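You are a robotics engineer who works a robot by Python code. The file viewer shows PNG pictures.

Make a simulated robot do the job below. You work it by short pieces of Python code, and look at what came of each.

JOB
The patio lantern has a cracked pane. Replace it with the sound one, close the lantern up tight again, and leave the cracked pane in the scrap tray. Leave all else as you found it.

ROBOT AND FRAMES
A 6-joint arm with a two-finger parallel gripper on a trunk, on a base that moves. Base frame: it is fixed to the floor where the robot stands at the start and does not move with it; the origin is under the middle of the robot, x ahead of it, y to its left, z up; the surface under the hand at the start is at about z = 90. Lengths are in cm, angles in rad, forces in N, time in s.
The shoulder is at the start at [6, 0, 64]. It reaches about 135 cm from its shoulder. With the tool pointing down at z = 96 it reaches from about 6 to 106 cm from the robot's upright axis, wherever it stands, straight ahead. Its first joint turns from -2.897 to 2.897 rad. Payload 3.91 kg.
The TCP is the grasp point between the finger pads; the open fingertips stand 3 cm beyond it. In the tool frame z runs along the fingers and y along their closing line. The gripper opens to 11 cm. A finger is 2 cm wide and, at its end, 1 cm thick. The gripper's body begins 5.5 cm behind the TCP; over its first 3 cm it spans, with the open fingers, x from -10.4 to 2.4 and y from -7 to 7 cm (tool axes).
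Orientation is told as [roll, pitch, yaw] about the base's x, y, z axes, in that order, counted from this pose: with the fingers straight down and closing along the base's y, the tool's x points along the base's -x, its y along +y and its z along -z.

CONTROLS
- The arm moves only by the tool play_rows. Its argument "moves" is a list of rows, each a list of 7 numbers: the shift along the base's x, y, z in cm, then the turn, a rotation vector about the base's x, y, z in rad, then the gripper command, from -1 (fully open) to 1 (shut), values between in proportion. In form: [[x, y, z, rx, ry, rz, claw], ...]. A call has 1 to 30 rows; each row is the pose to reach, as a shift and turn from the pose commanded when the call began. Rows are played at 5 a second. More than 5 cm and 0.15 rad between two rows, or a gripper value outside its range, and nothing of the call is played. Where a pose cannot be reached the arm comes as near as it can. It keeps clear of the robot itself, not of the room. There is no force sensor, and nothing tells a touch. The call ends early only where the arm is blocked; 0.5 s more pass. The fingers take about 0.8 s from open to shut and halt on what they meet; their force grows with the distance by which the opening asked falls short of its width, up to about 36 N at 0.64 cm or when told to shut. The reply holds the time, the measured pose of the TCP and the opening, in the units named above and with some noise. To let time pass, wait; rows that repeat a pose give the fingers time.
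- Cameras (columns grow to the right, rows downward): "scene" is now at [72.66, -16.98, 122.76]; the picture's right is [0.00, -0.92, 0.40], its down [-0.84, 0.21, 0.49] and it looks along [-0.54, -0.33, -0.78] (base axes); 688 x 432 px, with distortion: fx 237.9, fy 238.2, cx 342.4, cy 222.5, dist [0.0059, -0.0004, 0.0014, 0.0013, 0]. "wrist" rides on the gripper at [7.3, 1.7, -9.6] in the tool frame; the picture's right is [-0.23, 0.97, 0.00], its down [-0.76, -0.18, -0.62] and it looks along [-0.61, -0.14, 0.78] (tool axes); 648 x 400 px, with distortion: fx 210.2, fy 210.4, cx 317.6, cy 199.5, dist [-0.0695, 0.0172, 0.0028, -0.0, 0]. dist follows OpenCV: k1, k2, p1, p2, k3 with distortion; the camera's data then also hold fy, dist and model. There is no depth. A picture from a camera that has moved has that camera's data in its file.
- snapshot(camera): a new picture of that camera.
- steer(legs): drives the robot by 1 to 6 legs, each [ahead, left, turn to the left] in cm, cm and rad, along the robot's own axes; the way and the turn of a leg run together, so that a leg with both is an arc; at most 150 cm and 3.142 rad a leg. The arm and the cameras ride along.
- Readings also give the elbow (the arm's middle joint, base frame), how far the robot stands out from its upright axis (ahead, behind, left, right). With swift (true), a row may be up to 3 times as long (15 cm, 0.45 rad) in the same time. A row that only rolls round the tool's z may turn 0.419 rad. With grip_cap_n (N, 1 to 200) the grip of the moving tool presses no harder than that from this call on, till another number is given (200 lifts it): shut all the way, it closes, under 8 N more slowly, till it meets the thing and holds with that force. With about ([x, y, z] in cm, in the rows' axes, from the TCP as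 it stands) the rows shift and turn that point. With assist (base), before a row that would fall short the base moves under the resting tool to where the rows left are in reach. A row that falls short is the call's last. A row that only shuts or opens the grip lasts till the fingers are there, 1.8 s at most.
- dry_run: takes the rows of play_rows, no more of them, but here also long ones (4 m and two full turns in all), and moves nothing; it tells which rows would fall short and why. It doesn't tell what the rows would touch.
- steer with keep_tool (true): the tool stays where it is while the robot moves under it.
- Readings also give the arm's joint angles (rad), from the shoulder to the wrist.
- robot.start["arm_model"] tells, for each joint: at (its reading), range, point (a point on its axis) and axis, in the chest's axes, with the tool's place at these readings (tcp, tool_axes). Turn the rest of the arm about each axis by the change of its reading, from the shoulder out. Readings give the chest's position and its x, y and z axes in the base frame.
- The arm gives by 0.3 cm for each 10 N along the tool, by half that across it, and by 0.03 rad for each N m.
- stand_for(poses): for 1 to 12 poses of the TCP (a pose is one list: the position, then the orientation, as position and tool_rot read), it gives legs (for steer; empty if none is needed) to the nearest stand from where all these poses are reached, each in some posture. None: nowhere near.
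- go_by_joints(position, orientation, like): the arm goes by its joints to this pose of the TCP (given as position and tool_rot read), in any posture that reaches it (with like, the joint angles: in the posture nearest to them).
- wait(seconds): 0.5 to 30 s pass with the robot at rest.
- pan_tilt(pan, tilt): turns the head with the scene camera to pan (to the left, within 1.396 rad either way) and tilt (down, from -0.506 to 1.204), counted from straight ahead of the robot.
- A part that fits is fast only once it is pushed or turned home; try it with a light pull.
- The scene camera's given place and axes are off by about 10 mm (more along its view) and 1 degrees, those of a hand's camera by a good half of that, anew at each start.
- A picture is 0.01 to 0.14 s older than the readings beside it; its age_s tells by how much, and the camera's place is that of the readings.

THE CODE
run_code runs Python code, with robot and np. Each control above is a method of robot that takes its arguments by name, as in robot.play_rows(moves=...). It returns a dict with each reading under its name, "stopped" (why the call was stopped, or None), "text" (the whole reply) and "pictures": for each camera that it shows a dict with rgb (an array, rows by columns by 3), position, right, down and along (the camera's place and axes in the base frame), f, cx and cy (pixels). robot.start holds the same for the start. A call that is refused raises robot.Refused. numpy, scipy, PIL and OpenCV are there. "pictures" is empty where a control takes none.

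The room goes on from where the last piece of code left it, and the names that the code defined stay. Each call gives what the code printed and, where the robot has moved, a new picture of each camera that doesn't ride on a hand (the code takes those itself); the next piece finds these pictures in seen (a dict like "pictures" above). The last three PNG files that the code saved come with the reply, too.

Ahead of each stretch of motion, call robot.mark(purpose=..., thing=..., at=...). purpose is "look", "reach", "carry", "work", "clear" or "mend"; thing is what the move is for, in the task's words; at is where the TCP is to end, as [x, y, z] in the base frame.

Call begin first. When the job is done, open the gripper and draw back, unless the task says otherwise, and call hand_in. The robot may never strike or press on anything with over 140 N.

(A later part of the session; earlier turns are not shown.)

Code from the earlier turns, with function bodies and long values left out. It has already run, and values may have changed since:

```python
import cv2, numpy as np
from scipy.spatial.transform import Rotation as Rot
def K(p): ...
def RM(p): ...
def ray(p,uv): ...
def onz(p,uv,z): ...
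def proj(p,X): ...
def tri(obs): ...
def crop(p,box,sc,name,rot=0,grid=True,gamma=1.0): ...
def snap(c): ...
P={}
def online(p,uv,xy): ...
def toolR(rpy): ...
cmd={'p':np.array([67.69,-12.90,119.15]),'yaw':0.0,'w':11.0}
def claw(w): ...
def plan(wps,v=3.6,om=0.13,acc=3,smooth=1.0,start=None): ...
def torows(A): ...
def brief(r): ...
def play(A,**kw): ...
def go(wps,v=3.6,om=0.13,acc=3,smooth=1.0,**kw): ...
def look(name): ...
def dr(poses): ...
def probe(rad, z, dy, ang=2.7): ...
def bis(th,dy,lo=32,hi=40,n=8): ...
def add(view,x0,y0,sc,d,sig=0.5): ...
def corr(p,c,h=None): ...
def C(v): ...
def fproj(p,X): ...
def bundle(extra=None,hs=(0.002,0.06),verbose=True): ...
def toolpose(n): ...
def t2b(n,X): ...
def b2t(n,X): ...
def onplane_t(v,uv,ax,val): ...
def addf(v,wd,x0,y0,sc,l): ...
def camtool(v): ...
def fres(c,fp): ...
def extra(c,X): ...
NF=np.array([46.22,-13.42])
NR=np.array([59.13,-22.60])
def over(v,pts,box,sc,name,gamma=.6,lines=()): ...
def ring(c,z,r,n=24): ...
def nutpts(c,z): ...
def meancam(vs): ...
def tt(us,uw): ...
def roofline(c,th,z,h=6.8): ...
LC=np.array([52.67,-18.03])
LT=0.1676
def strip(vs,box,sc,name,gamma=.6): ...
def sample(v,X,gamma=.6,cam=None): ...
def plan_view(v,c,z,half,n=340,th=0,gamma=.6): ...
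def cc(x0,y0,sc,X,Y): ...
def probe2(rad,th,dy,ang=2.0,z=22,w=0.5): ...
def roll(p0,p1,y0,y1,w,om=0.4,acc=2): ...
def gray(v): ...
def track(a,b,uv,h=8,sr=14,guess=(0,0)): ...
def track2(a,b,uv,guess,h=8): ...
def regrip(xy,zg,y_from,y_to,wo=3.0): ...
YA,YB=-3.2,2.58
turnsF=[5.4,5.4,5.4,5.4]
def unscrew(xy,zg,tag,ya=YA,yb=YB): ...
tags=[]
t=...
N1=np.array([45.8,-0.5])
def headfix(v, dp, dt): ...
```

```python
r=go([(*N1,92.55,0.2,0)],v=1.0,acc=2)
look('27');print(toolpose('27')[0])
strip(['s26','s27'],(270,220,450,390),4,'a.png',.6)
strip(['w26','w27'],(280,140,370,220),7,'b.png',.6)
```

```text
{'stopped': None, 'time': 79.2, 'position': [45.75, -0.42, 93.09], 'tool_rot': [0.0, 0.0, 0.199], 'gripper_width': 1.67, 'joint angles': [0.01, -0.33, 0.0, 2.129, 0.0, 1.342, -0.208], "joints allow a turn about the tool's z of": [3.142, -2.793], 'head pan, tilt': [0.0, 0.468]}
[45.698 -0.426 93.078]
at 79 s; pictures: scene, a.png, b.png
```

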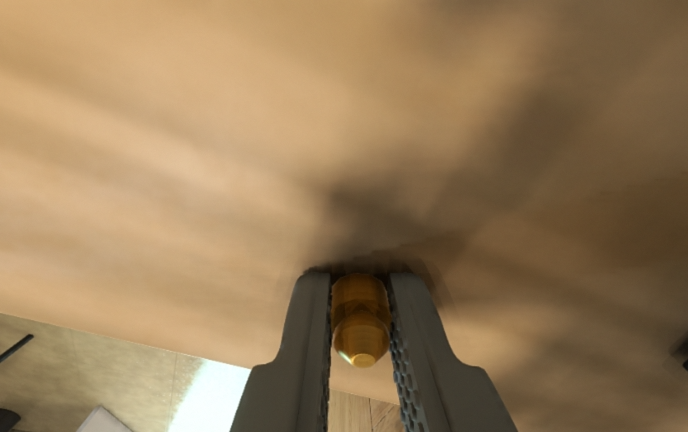

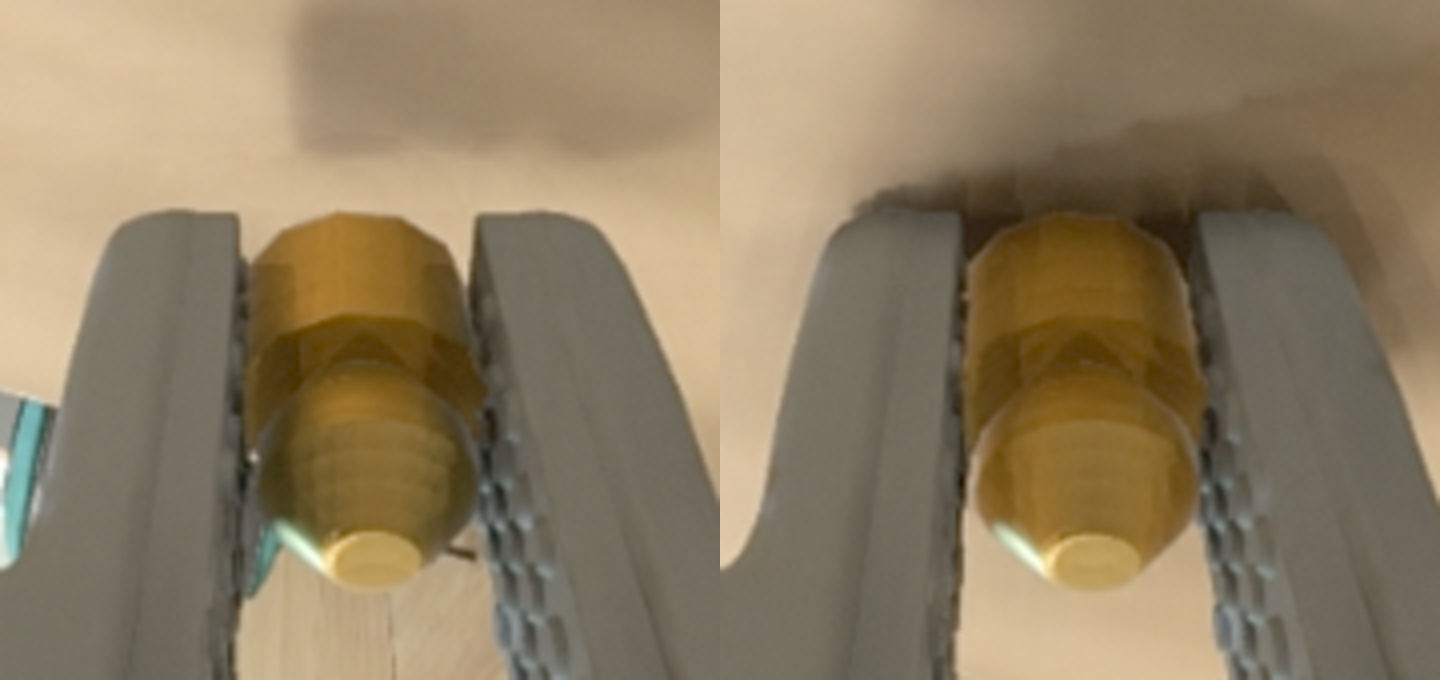

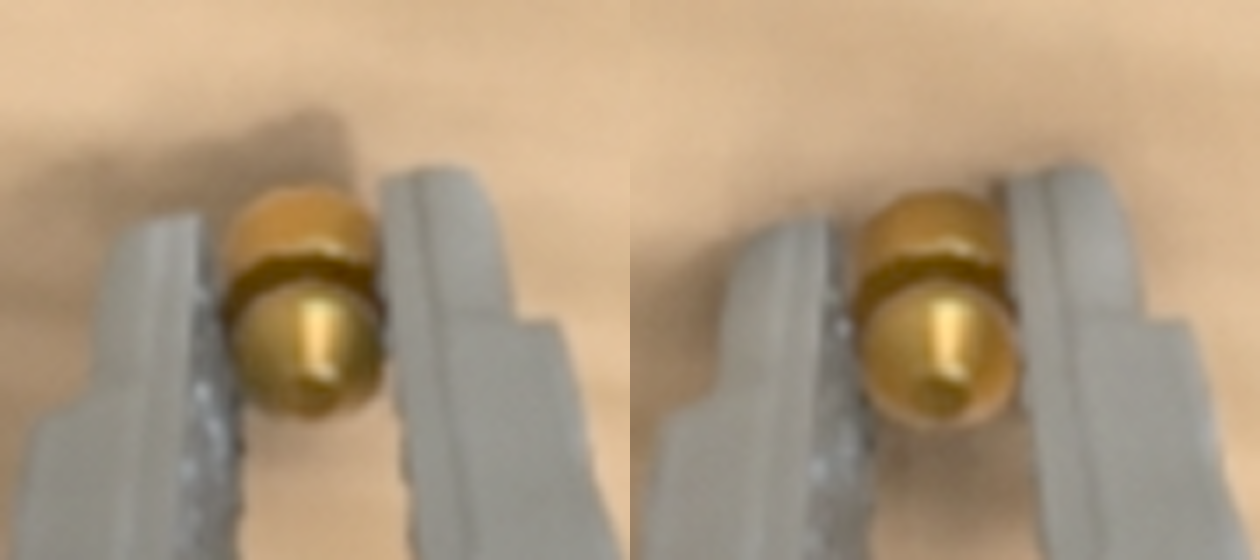

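```python
robot.mark(purpose='clear',thing='front roof nut',at=[*N1,98])
r=play([[*N1,92.95,0.2,0],[*N1,93.0,0.2,3.2],[*N1,94.2,0.2,3.4],[*N1,96.5,0.2,3.4]])
look('28')
robot.mark(purpose='reach',thing='rear roof nut of the lantern',at=[*NR,110.2])
r=go([(47,-1,108,-0.25,3.4),(55,-7,117,-1.3,3.4),(59,-18,117.5,-2.4,3.4),(59.2,-22.4,114,-3.0,3.4)],om=0.145)
look('29')
over('s29',nutpts(NR,107.0),(0,0,688,432),2,'a.png',lines=[roofline(LC,LT,107.0)])
over('w29',nutpts(NR,107.0),(100,0,560,280),3,'b.png',lines=[roofline(LC,LT,107.0)])
crop(P['s28'],(270,180,450,330),5,'c.png')
```

```text
{'stopped': None, 'time': 80.9, 'position': [45.73, -0.38, 96.68], 'tool_rot': [0.0, 0.002, 0.199], 'gripper_width': 3.37, 'joint angles': [0.01, -0.337, 0.0, 2.068, 0.0, 1.412, -0.209], "joints allow a turn about the tool's z of": [3.142, -2.793], 'head pan, tilt': [0.0, 0.468]}
{'stopped': None, 'time': 86.4, 'position': [58.98, -22.52, 114.06], 'tool_rot': [-0.004, 0.002, -3.001], 'gripper_width': 3.37, 'joint angles': [0.403, -0.019, 0.0, 1.464, 0.003, 1.693, 2.599], "joints allow a turn about the tool's z of": [0.349, -5.585], 'head pan, tilt': [0.0, 0.468]}
at 86 s; pictures: scene, a.png, b.png, c.png
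```

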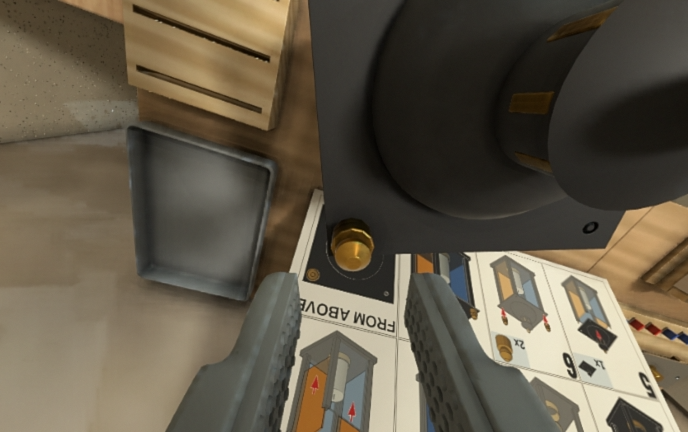

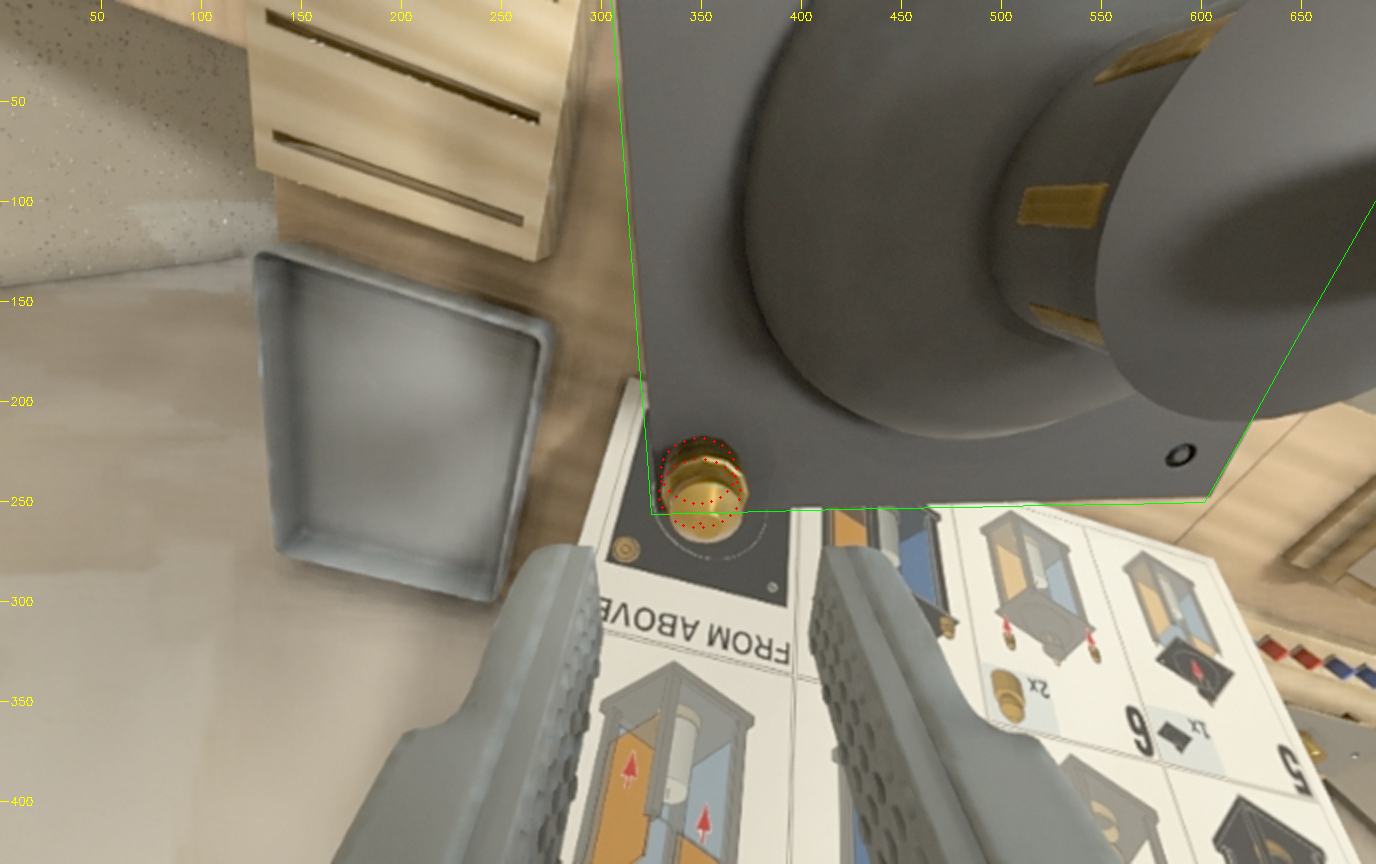

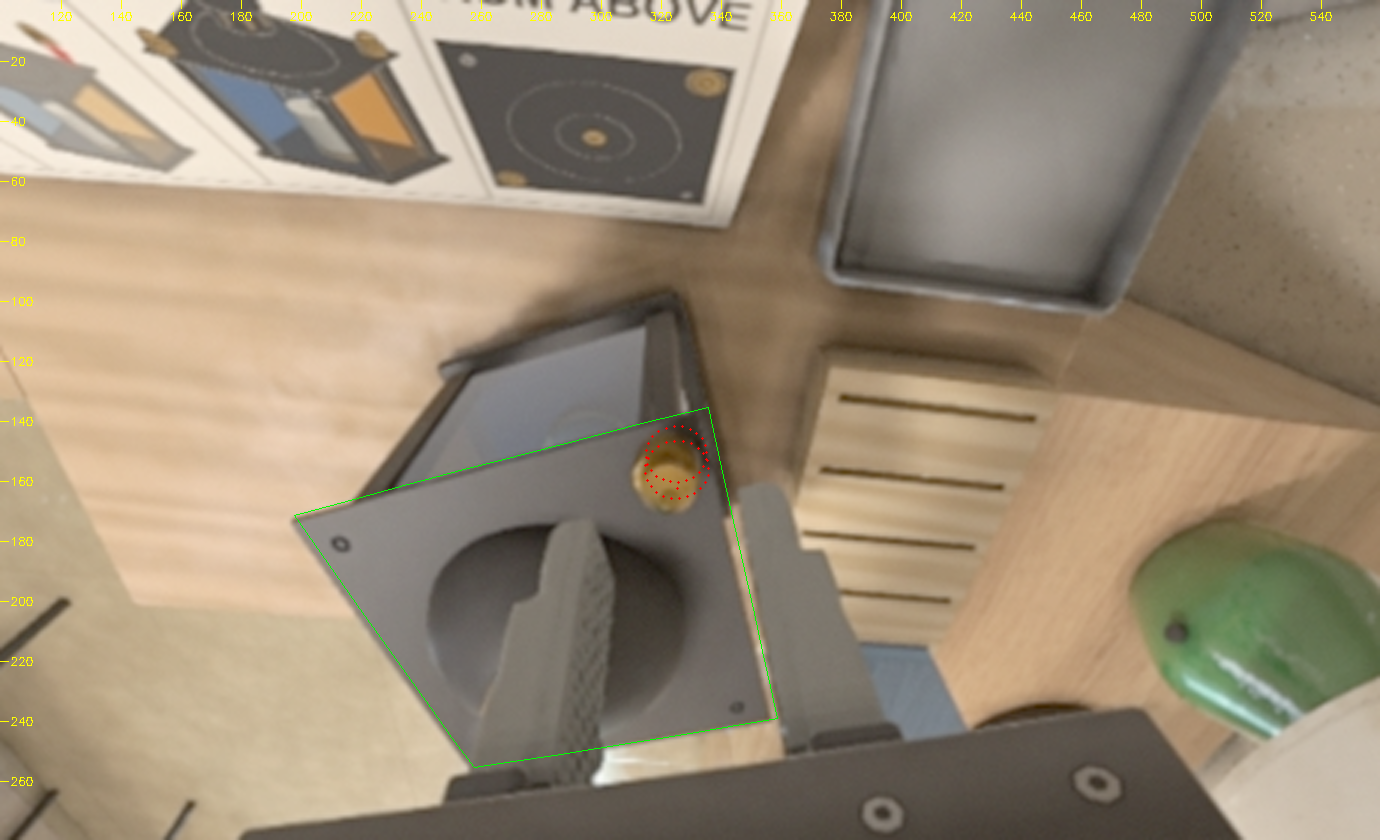

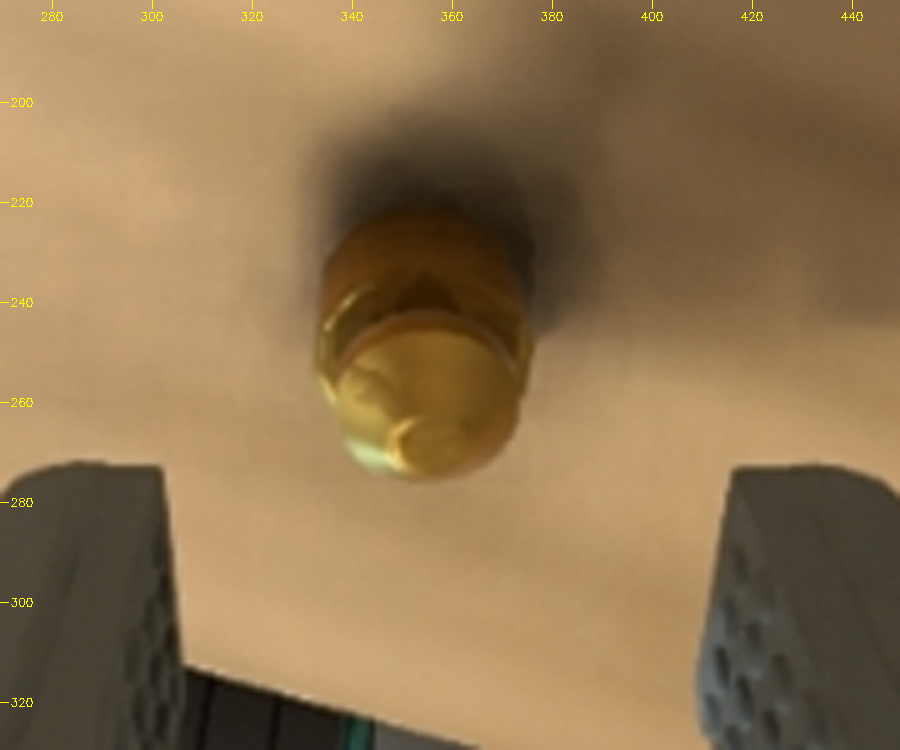

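```python
crop(P['s29'],(315,205,395,285),9,'a.png',gamma=.6);crop(P['w29'],(300,135,345,180),14,'b.png',gamma=.6)
print(toolpose('29')[0])
```

```text
[ 58.891 -22.446 114.047]
at 86 s; pictures: a.png, b.png
```

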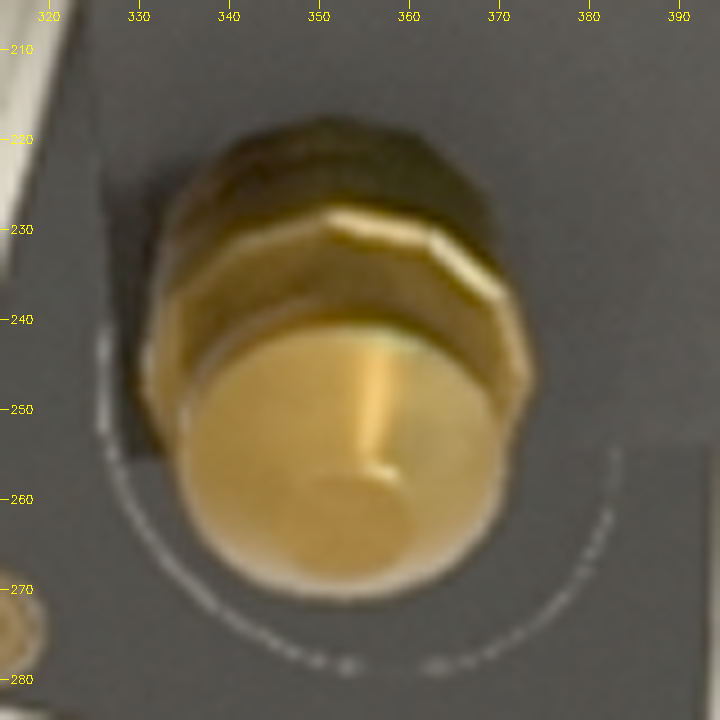

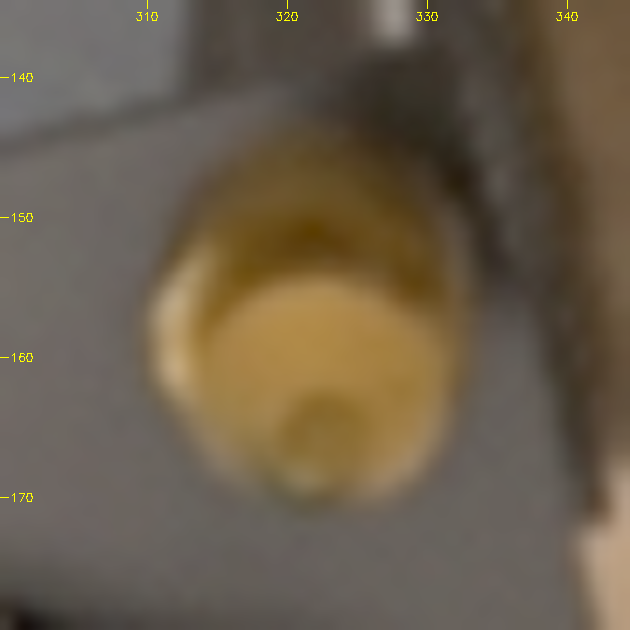

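```python
us,uw=cc(315,205,9,347,527),cc(300,135,14,325,432)
X,e=tt(us,uw);print(X,e,t2b('29',X));X2,e=tri([(C('s29'),us),(C('w29'),uw)]);print(X2,e)
NR=(X2[:2]+t2b('29',X)[0,:2])/2;print(NR)
pc=NR+[0.1,0.0]
r=go([(*pc,109.98,-3.05,3.0)],v=1.6,acc=2)
look('30');print(toolpose('30')[0])
crop(P['s30'],(290,250,420,380),6,'a.png',gamma=.6);crop(P['w30'],(295,155,355,210),12,'b.png',gamma=.6)
```

```text
[ 0.071 -0.016  4.82 ] [0.03, 0.03] [[ 58.962 -22.405 109.227]]
[ 59.013 -22.434 109.311] [0.05, 0.05]
[ 58.988 -22.42 ]
{'stopped': None, 'time': 87.7, 'position': [58.86, -22.42, 110.16], 'tool_rot': [0.004, -0.003, -3.051], 'gripper_width': 3.06, 'joint angles': [0.4, -0.031, 0.0, 1.552, -0.003, 1.62, 2.649], "joints allow a turn about the tool's z of": [0.349, -5.585], 'head pan, tilt': [0.0, 0.468]}
[ 58.769 -22.427 110.07 ]
at 88 s; pictures: scene, a.png, b.png
```

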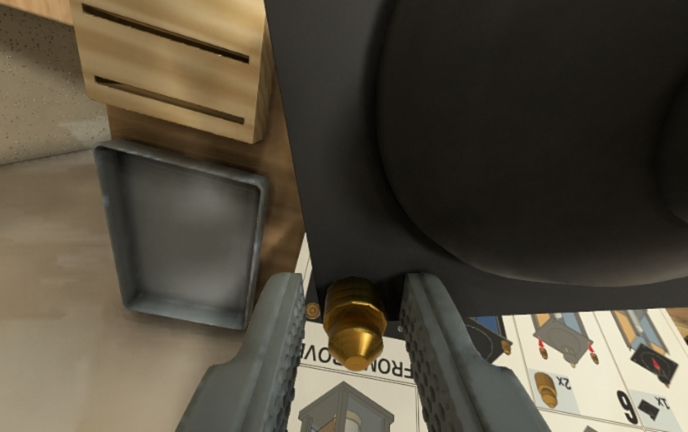

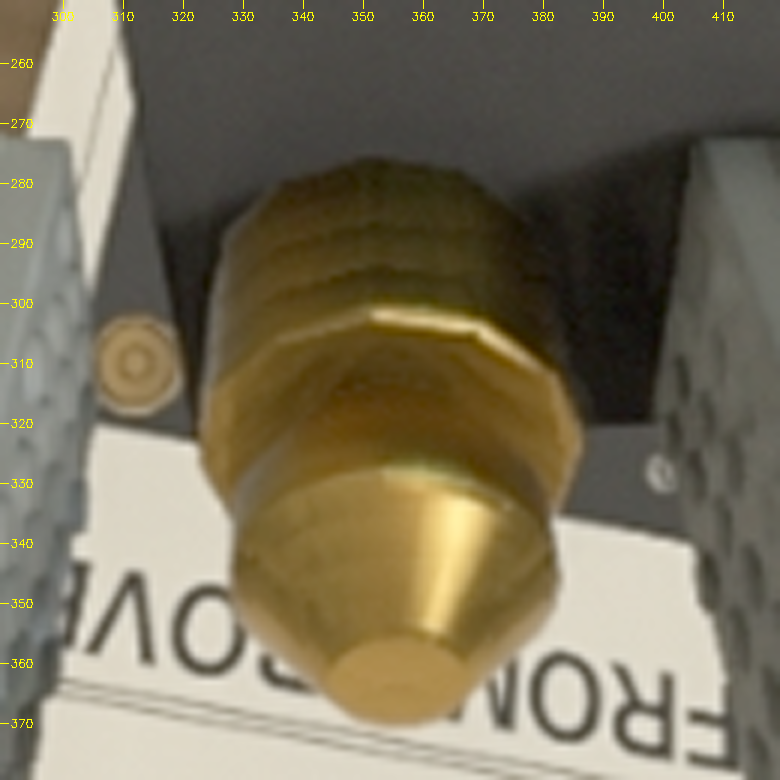

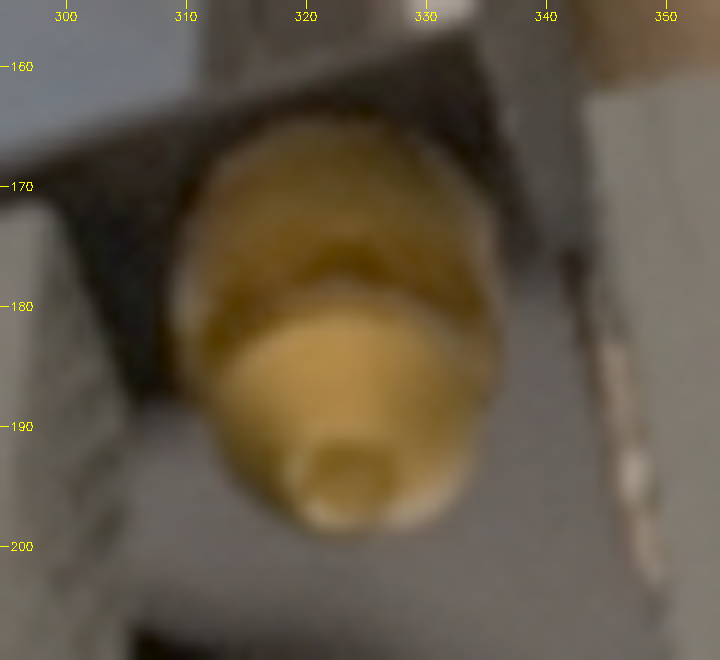

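```python
print(tt(cc(290,250,6,397,680),cc(295,155,12,346,472)))
robot.mark(purpose='work',thing='unscrew the rear roof nut',at=[*NR,110.8])
pcR=pc+[0.15,0.0];p=np.array([*pcR,110.02])
r=play([[*p,-3.05,2.2],[*p,-3.05,0],[*p,-3.05,0]]+roll(p,p,-3.05,-2.45,0,om=0.15))
look('31');print(toolpose('31')[0])
strip(['s30','s31'],(310,255,400,380),7,'a.png',.5)
over('w31',nutpts(NR,107.0),(100,0,560,280),3,'b.png',lines=[roofline(LC,LT,107.0)])
```

```text
(array([0.2  , 0.028, 0.853]), [0.05, 0.05])
{'stopped': None, 'time': 89.9, 'position': [58.97, -22.44, 110.07], 'tool_rot': [-0.001, -0.006, -2.451], 'gripper_width': 1.76, 'joint angles': [0.4, -0.03, 0.0, 1.55, -0.003, 1.621, 2.051], "joints allow a turn about the tool's z of": [0.873, -5.061], 'head pan, tilt': [0.0, 0.468]}
[ 58.836 -22.386 110.012]
at 90 s; pictures: scene, a.png, b.png
```

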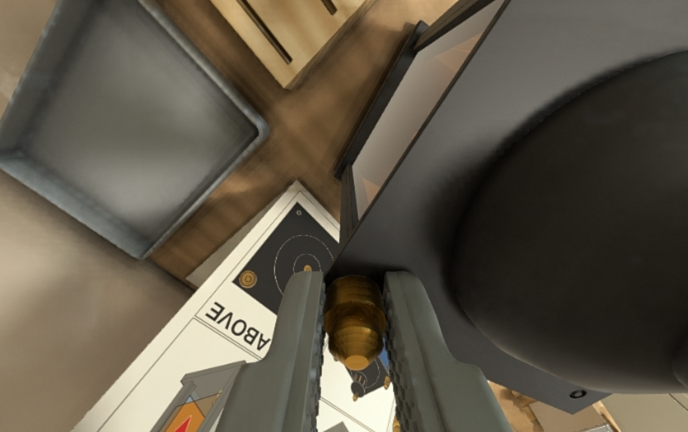

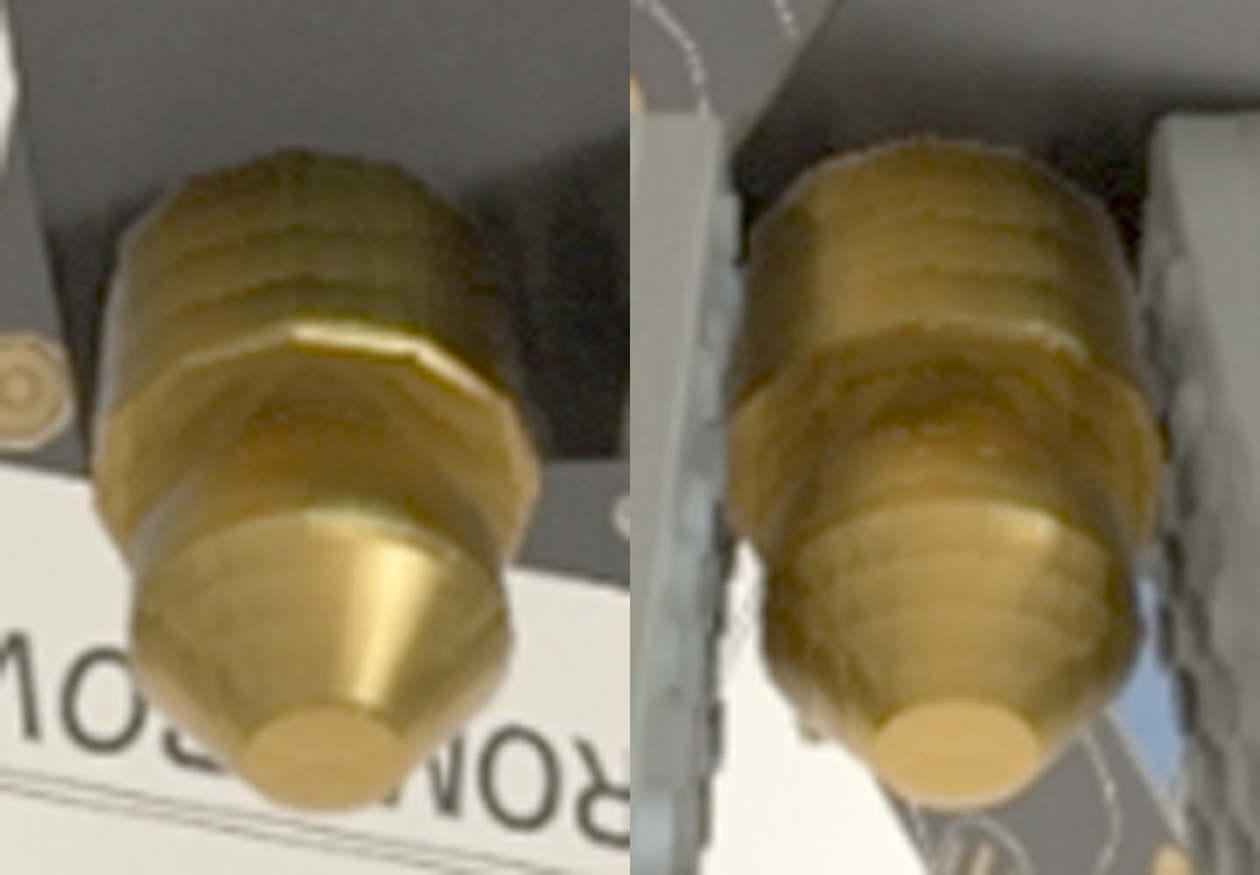

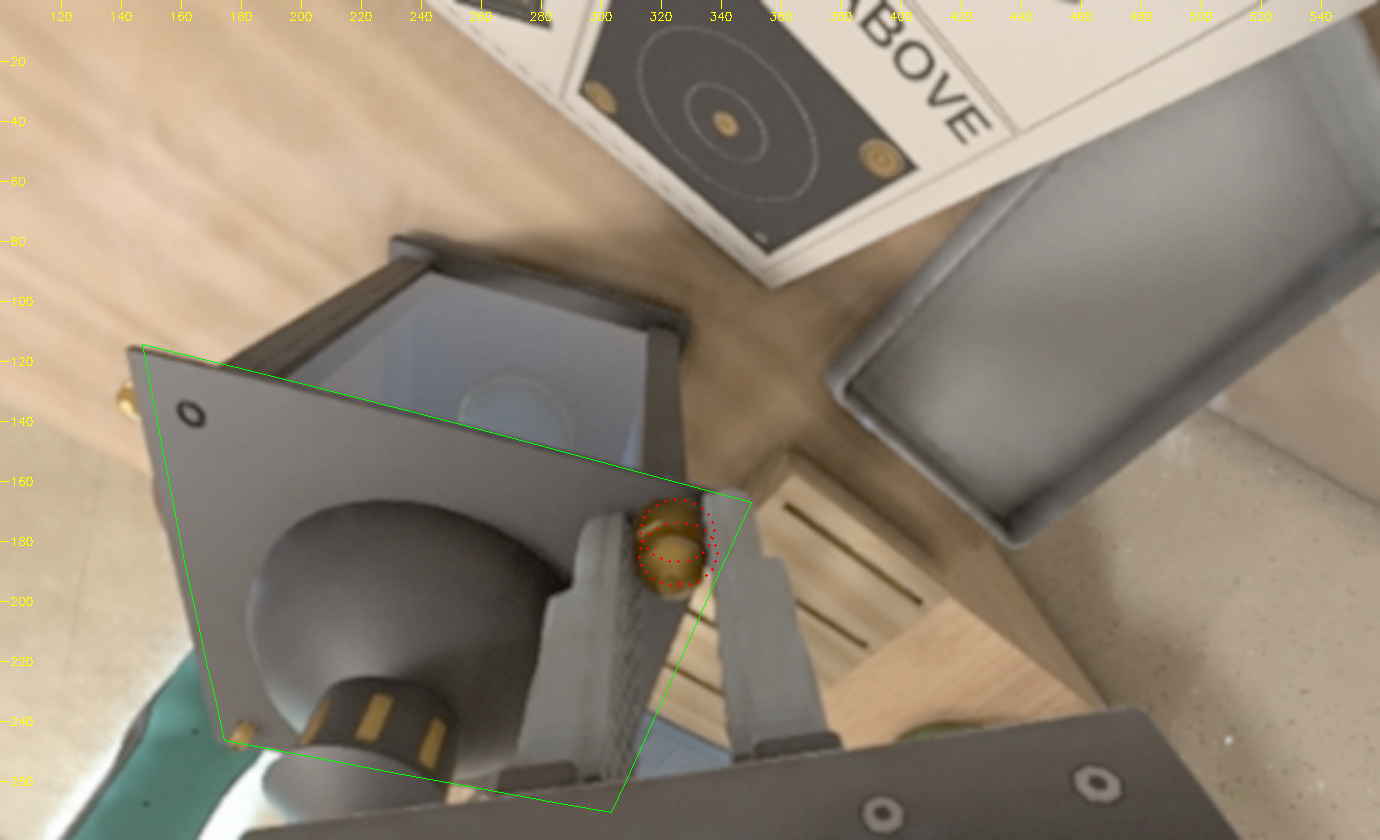

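```python
r=robot.pan_tilt(pan=-1.15,tilt=0.47)
pcR=pcR+[0.05,0.0];YAr,YBr=-3.3,2.5
print(dr([[*pcR,110.1,yw,0] for yw in (-3.3,-1.5,0,1.5,2.5)]))
p=cmd['p'].copy()
r=play(roll(p,[*pcR,110.15],cmd['yaw'],YBr,0));look('32')
def regrip(xy,zg,y_from,y_to,wo=3.0,drop=False):
    p0=cmd['p'].copy();p=np.array([*xy,zg]);pm=np.array([*xy,zg+0.15]) if drop else p0
    return ([[*pm,y_from,0]] if drop else [])+[[*pm,y_from,wo]]+roll(pm,p,y_from,y_to,wo)+[[*p,y_to,0]]
for i,zg in enumerate((110.08,110.14,110.2)):
    r=play(regrip(pcR,zg,YBr,YAr));look('33_%da'%i);p=cmd['p'].copy()
    if r['stopped'] or not 1.5<r['gripper_width']<1.95: break
    A=roll(p,p+[0,0,.2],YAr,YBr,0)
    if i==2: A+=[[*(p+[0,0,.5]),YBr,0],[*(p+[0,0,.8]),YBr,0]]
    r=play(A);look('33_%db'%i);print(toolpose('33_%da'%i)[0],toolpose('33_%db'%i)[0],cmd['p'])
strip(['w32']+['w33_%d%s'%(j,k) for j in range(i+1) for k in 'ab' if 'w33_%d%s'%(j,k) in P],(302,155,346,210),4,'b.png',.5)
look('34');over('w34',nutpts(NR,107.0),(100,0,560,280),3,'a.png',lines=[roofline(LC,LT,107.0)])
```

```text
every row is in reach
{'stopped': None, 'time': 95.0, 'position': [58.96, -22.34, 110.12], 'tool_rot': [-0.002, -0.006, 2.5], 'gripper_width': 1.76, 'joint angles': [0.401, -0.028, 0.0, 1.548, 0.005, 1.627, -2.901], "joints allow a turn about the tool's z of": [5.76, 0.0], 'head pan, tilt': [-1.15, 0.468]}
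{'stopped': None, 'time': 99.6, 'position': [59.0, -22.43, 110.26], 'tool_rot': [-0.001, 0.002, 2.983], 'gripper_width': 1.67, 'joint angles': [0.401, -0.03, 0.0, 1.548, 0.002, 1.62, 2.899], "joints allow a turn about the tool's z of": [0.0, -5.76], 'head pan, tilt': [-1.15, 0.468]}
{'stopped': None, 'time': 103.4, 'position': [59.15, -22.37, 110.26], 'tool_rot': [-0.003, 0.002, 2.496], 'gripper_width': 1.67, 'joint angles': [0.401, -0.031, 0.0, 1.548, 0.003, 1.62, -2.901], "joints allow a turn about the tool's z of": [5.76, 0.0], 'head pan, tilt': [-1.15, 0.468]}
[ 58.98  -22.442 110.203] [ 59.073 -22.275 110.299] [ 59.288 -22.42  110.28 ]
{'stopped': None, 'time': 107.9, 'position': [59.16, -22.41, 110.25], 'tool_rot': [-0.001, -0.003, 2.979], 'gripper_width': 1.79, 'joint angles': [0.401, -0.028, 0.0, 1.543, 0.002, 1.627, 2.904], "joints allow a turn about the tool's z of": [0.0, -5.76], 'head pan, tilt': [-1.15, 0.468]}
{'stopped': None, 'time': 111.7, 'position': [59.11, -22.41, 110.38], 'tool_rot': [-0.003, 0.002, 2.502], 'gripper_width': 1.79, 'joint angles': [0.401, -0.03, 0.0, 1.545, 0.002, 1.621, -2.904], "joints allow a turn about the tool's z of": [5.76, 0.0], 'head pan, tilt': [-1.15, 0.468]}
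[ 59.133 -22.381 110.221] [ 59.102 -22.413 110.266] [ 59.288 -22.42  110.34 ]
{'stopped': None, 'time': 116.2, 'position': [59.15, -22.41, 110.41], 'tool_rot': [0.002, -0.004, 2.987], 'gripper_width': 1.74, 'joint angles': [0.4, -0.026, 0.0, 1.541, -0.002, 1.63, 2.897], "joints allow a turn about the tool's z of": [0.0, -5.76], 'head pan, tilt': [-1.15, 0.468]}
{'stopped': None, 'time': 120.1, 'position': [59.18, -22.49, 110.55], 'tool_rot': [-0.001, -0.003, 2.502], 'gripper_width': 1.64, 'joint angles': [0.401, -0.028, 0.0, 1.541, 0.003, 1.63, -2.904], "joints allow a turn about the tool's z of": [5.76, 0.0], 'head pan, tilt': [-1.15, 0.468]}
[ 59.098 -22.424 110.336] [ 58.965 -22.264 110.508] [ 59.288 -22.42  111.   ]
at 120 s; pictures: scene, b.png, a.png
```

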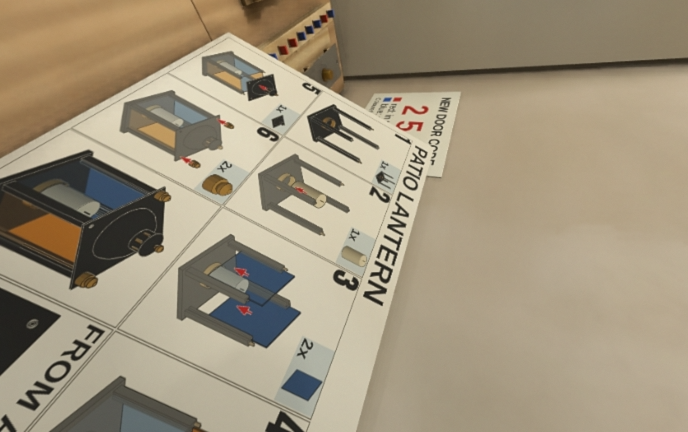

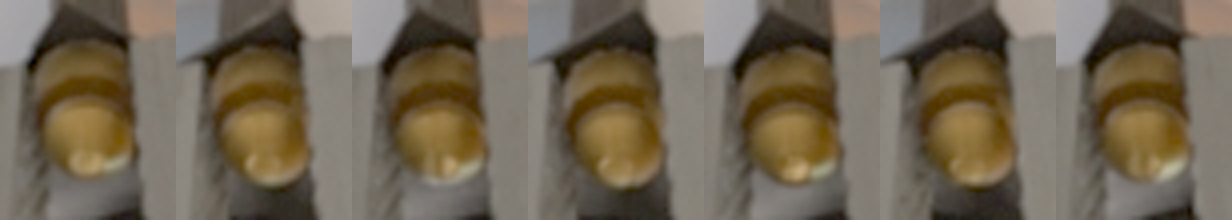

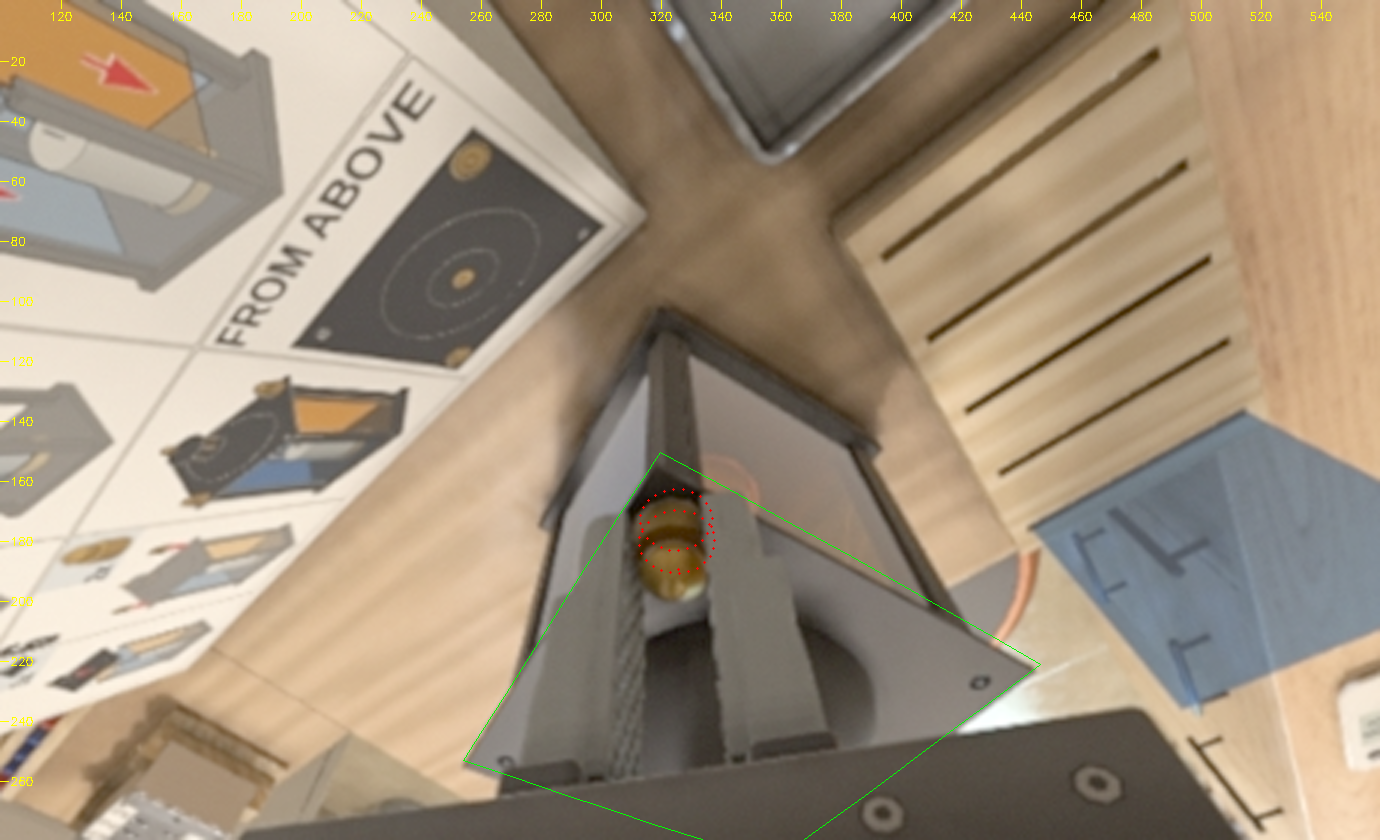

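```python
robot.mark(purpose='work',thing='unscrew the rear roof nut',at=[*NR,111.1])
pcR=np.array([59.2,-22.42])
r=play(regrip(pcR,110.25,YBr,-2.0,drop=True));look('35a');p=cmd['p'].copy()
r=play(roll(p,p+[0,0,.2],-2.0,YBr,0)+[[*(p+[0,0,.55]),YBr,0],[*(p+[0,0,.9]),YBr,0]]);look('35b')
print(toolpose('35a')[0],toolpose('35b')[0],cmd['p'])
over('w35b',nutpts(NR,107.0),(200,80,480,270),5,'a.png',lines=[roofline(LC,LT,107.0)])
```

```text
{'stopped': None, 'time': 124.1, 'position': [59.09, -22.36, 110.43], 'tool_rot': [0.001, 0.001, -2.002], 'gripper_width': 1.76, 'joint angles': [0.401, -0.03, 0.0, 1.543, 0.002, 1.623, 1.6], "joints allow a turn about the tool's z of": [1.396, -4.538], 'head pan, tilt': [-1.15, 0.468]}
{'stopped': None, 'time': 127.5, 'position': [59.09, -22.46, 111.34], 'tool_rot': [-0.003, -0.002, 2.498], 'gripper_width': 1.76, 'joint angles': [0.401, -0.028, 0.0, 1.524, 0.003, 1.642, -2.901], "joints allow a turn about the tool's z of": [5.76, 0.0], 'head pan, tilt': [-1.15, 0.468]}
[ 59.134 -22.498 110.304] [ 59.123 -22.362 111.266] [ 59.2  -22.42 111.15]
at 128 s; pictures: scene, a.png
```

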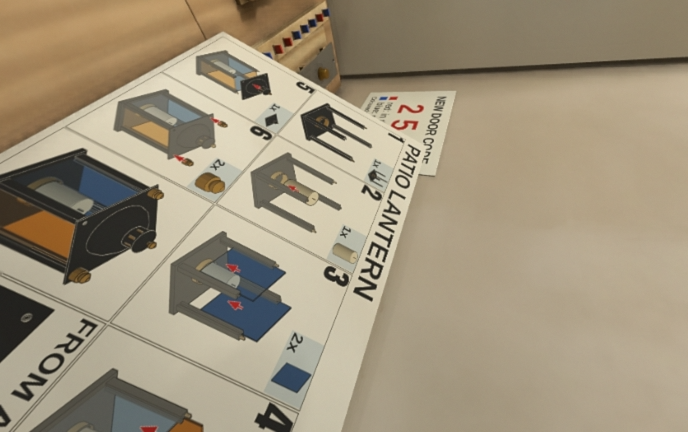

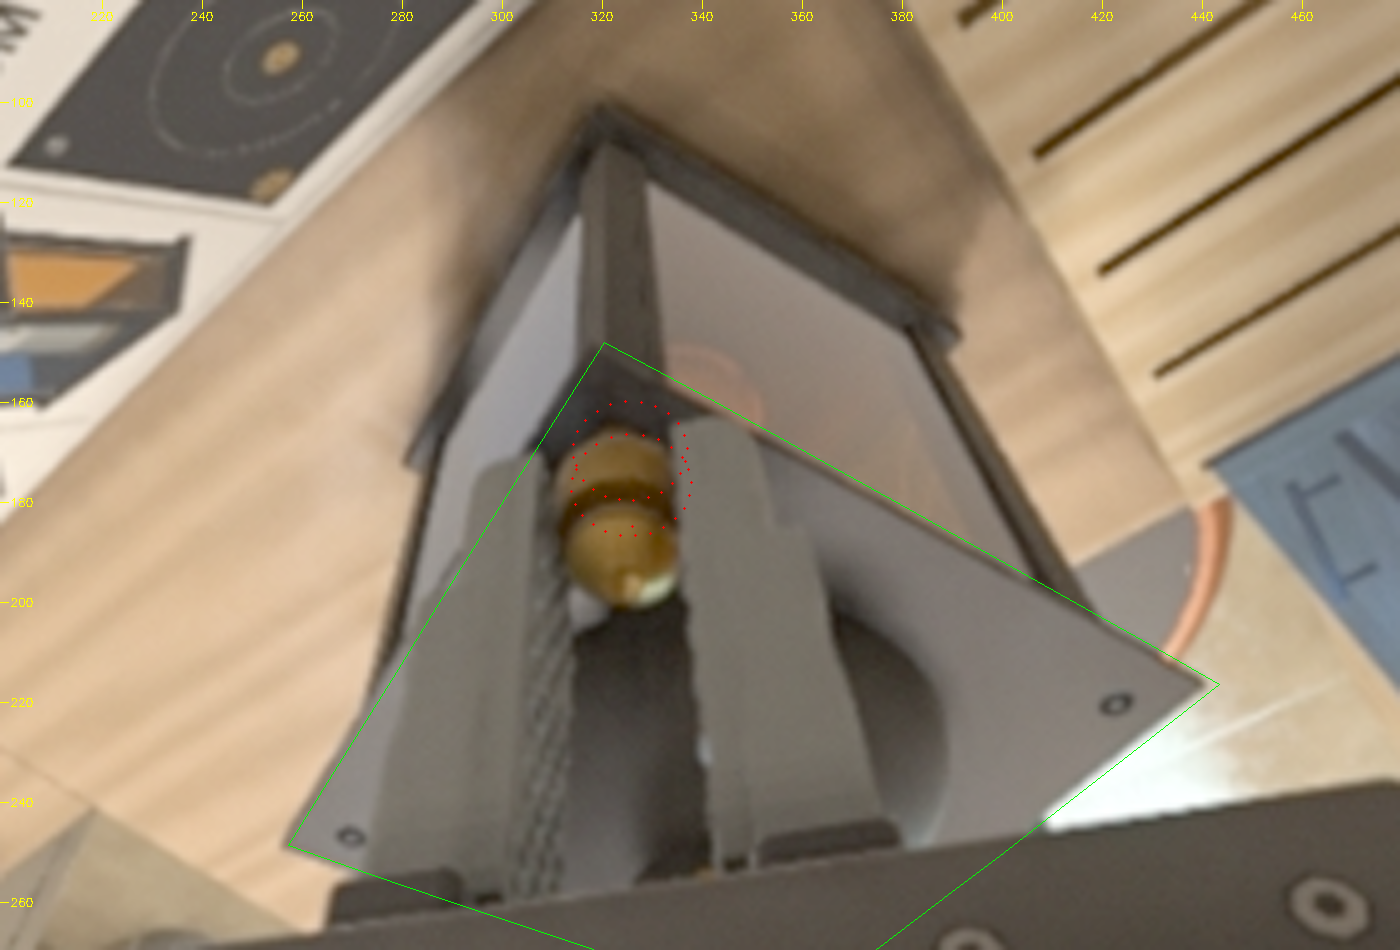

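```python
N2=np.array([46.4,5.5])
robot.mark(purpose='carry',thing='rear roof nut',at=[*N2,93.0])
A=plan([(59.2,-22.4,115,2.45,0),(59,-12,117,1.8,0),(50,1,111,0.9,0),(*N2,101,0.3,0),(*N2,94.6,0.2,0)],om=0.145)
A=np.r_[A,[[*N2,93.7,.2,0],[*N2,93.1,.2,0],[*N2,92.75,.2,0]]]
r=play(A)
r=robot.pan_tilt(pan=0,tilt=0.47);look('36');print(toolpose('36')[0])
strip(['s27','s36'],(270,220,450,390),4,'a.png',.6)
```

```text
{'stopped': None, 'time': 132.4, 'position': [46.06, 5.64, 93.17], 'tool_rot': [-0.001, 0.0, 0.198], 'gripper_width': 1.76, 'joint angles': [-0.14, -0.314, 0.0, 2.117, 0.0, 1.337, -0.058], "joints allow a turn about the tool's z of": [2.967, -2.793], 'head pan, tilt': [-1.15, 0.468]}
[46.027  5.715 93.041]
at 134 s; pictures: scene, a.png
```

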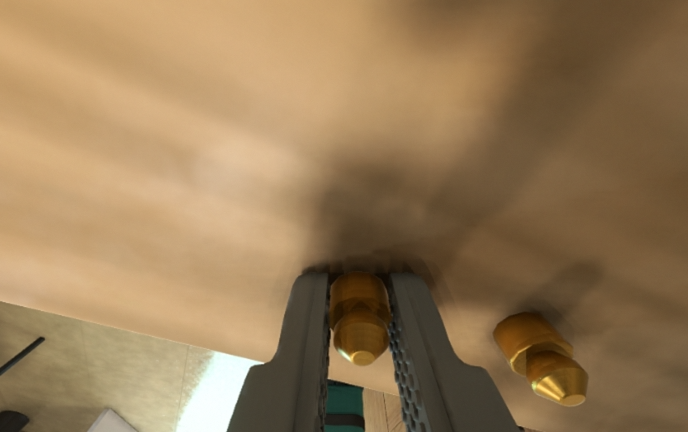

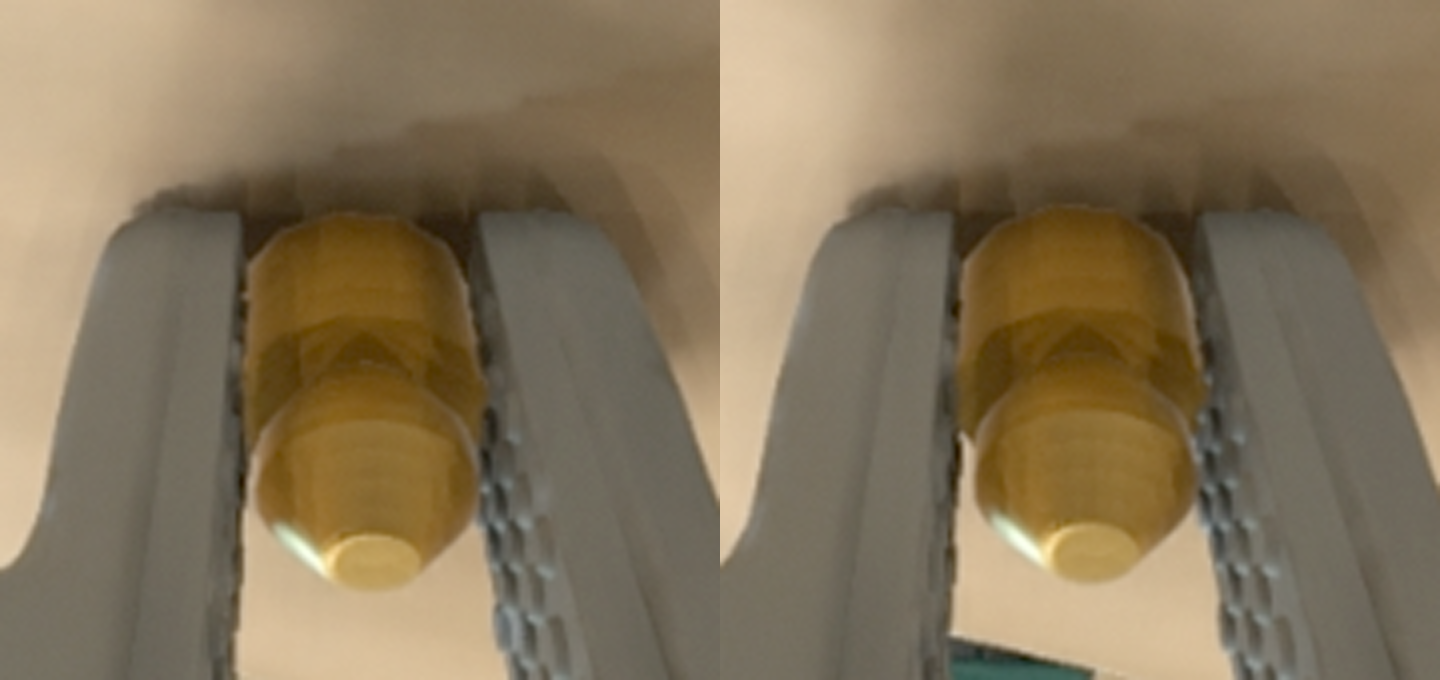

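```python
prof=[(4.3,107.0),(1.65,109.9),(1.65,111.5),(1.95,111.55),(0.65,113.3),(0.0,114.05)]
def rings(c,prof): return [np.r_[ring(c,z,r_),ring(c,z,r_)[:1]] for r_,z in prof if r_>0]
over('w7',[[*LC,114.05]],(330,0,560,200),6,'a.png',lines=rings(LC,prof))
over('s1',[[*LC,114.05]],(260,255,390,390),8,'b.png',lines=rings(LC,prof))
over('s4',[[*LC,114.05]],(160,155,340,345),6,'c.png',lines=rings(LC,prof))
```

```text
at 134 s; pictures: a.png, b.png, c.png
```

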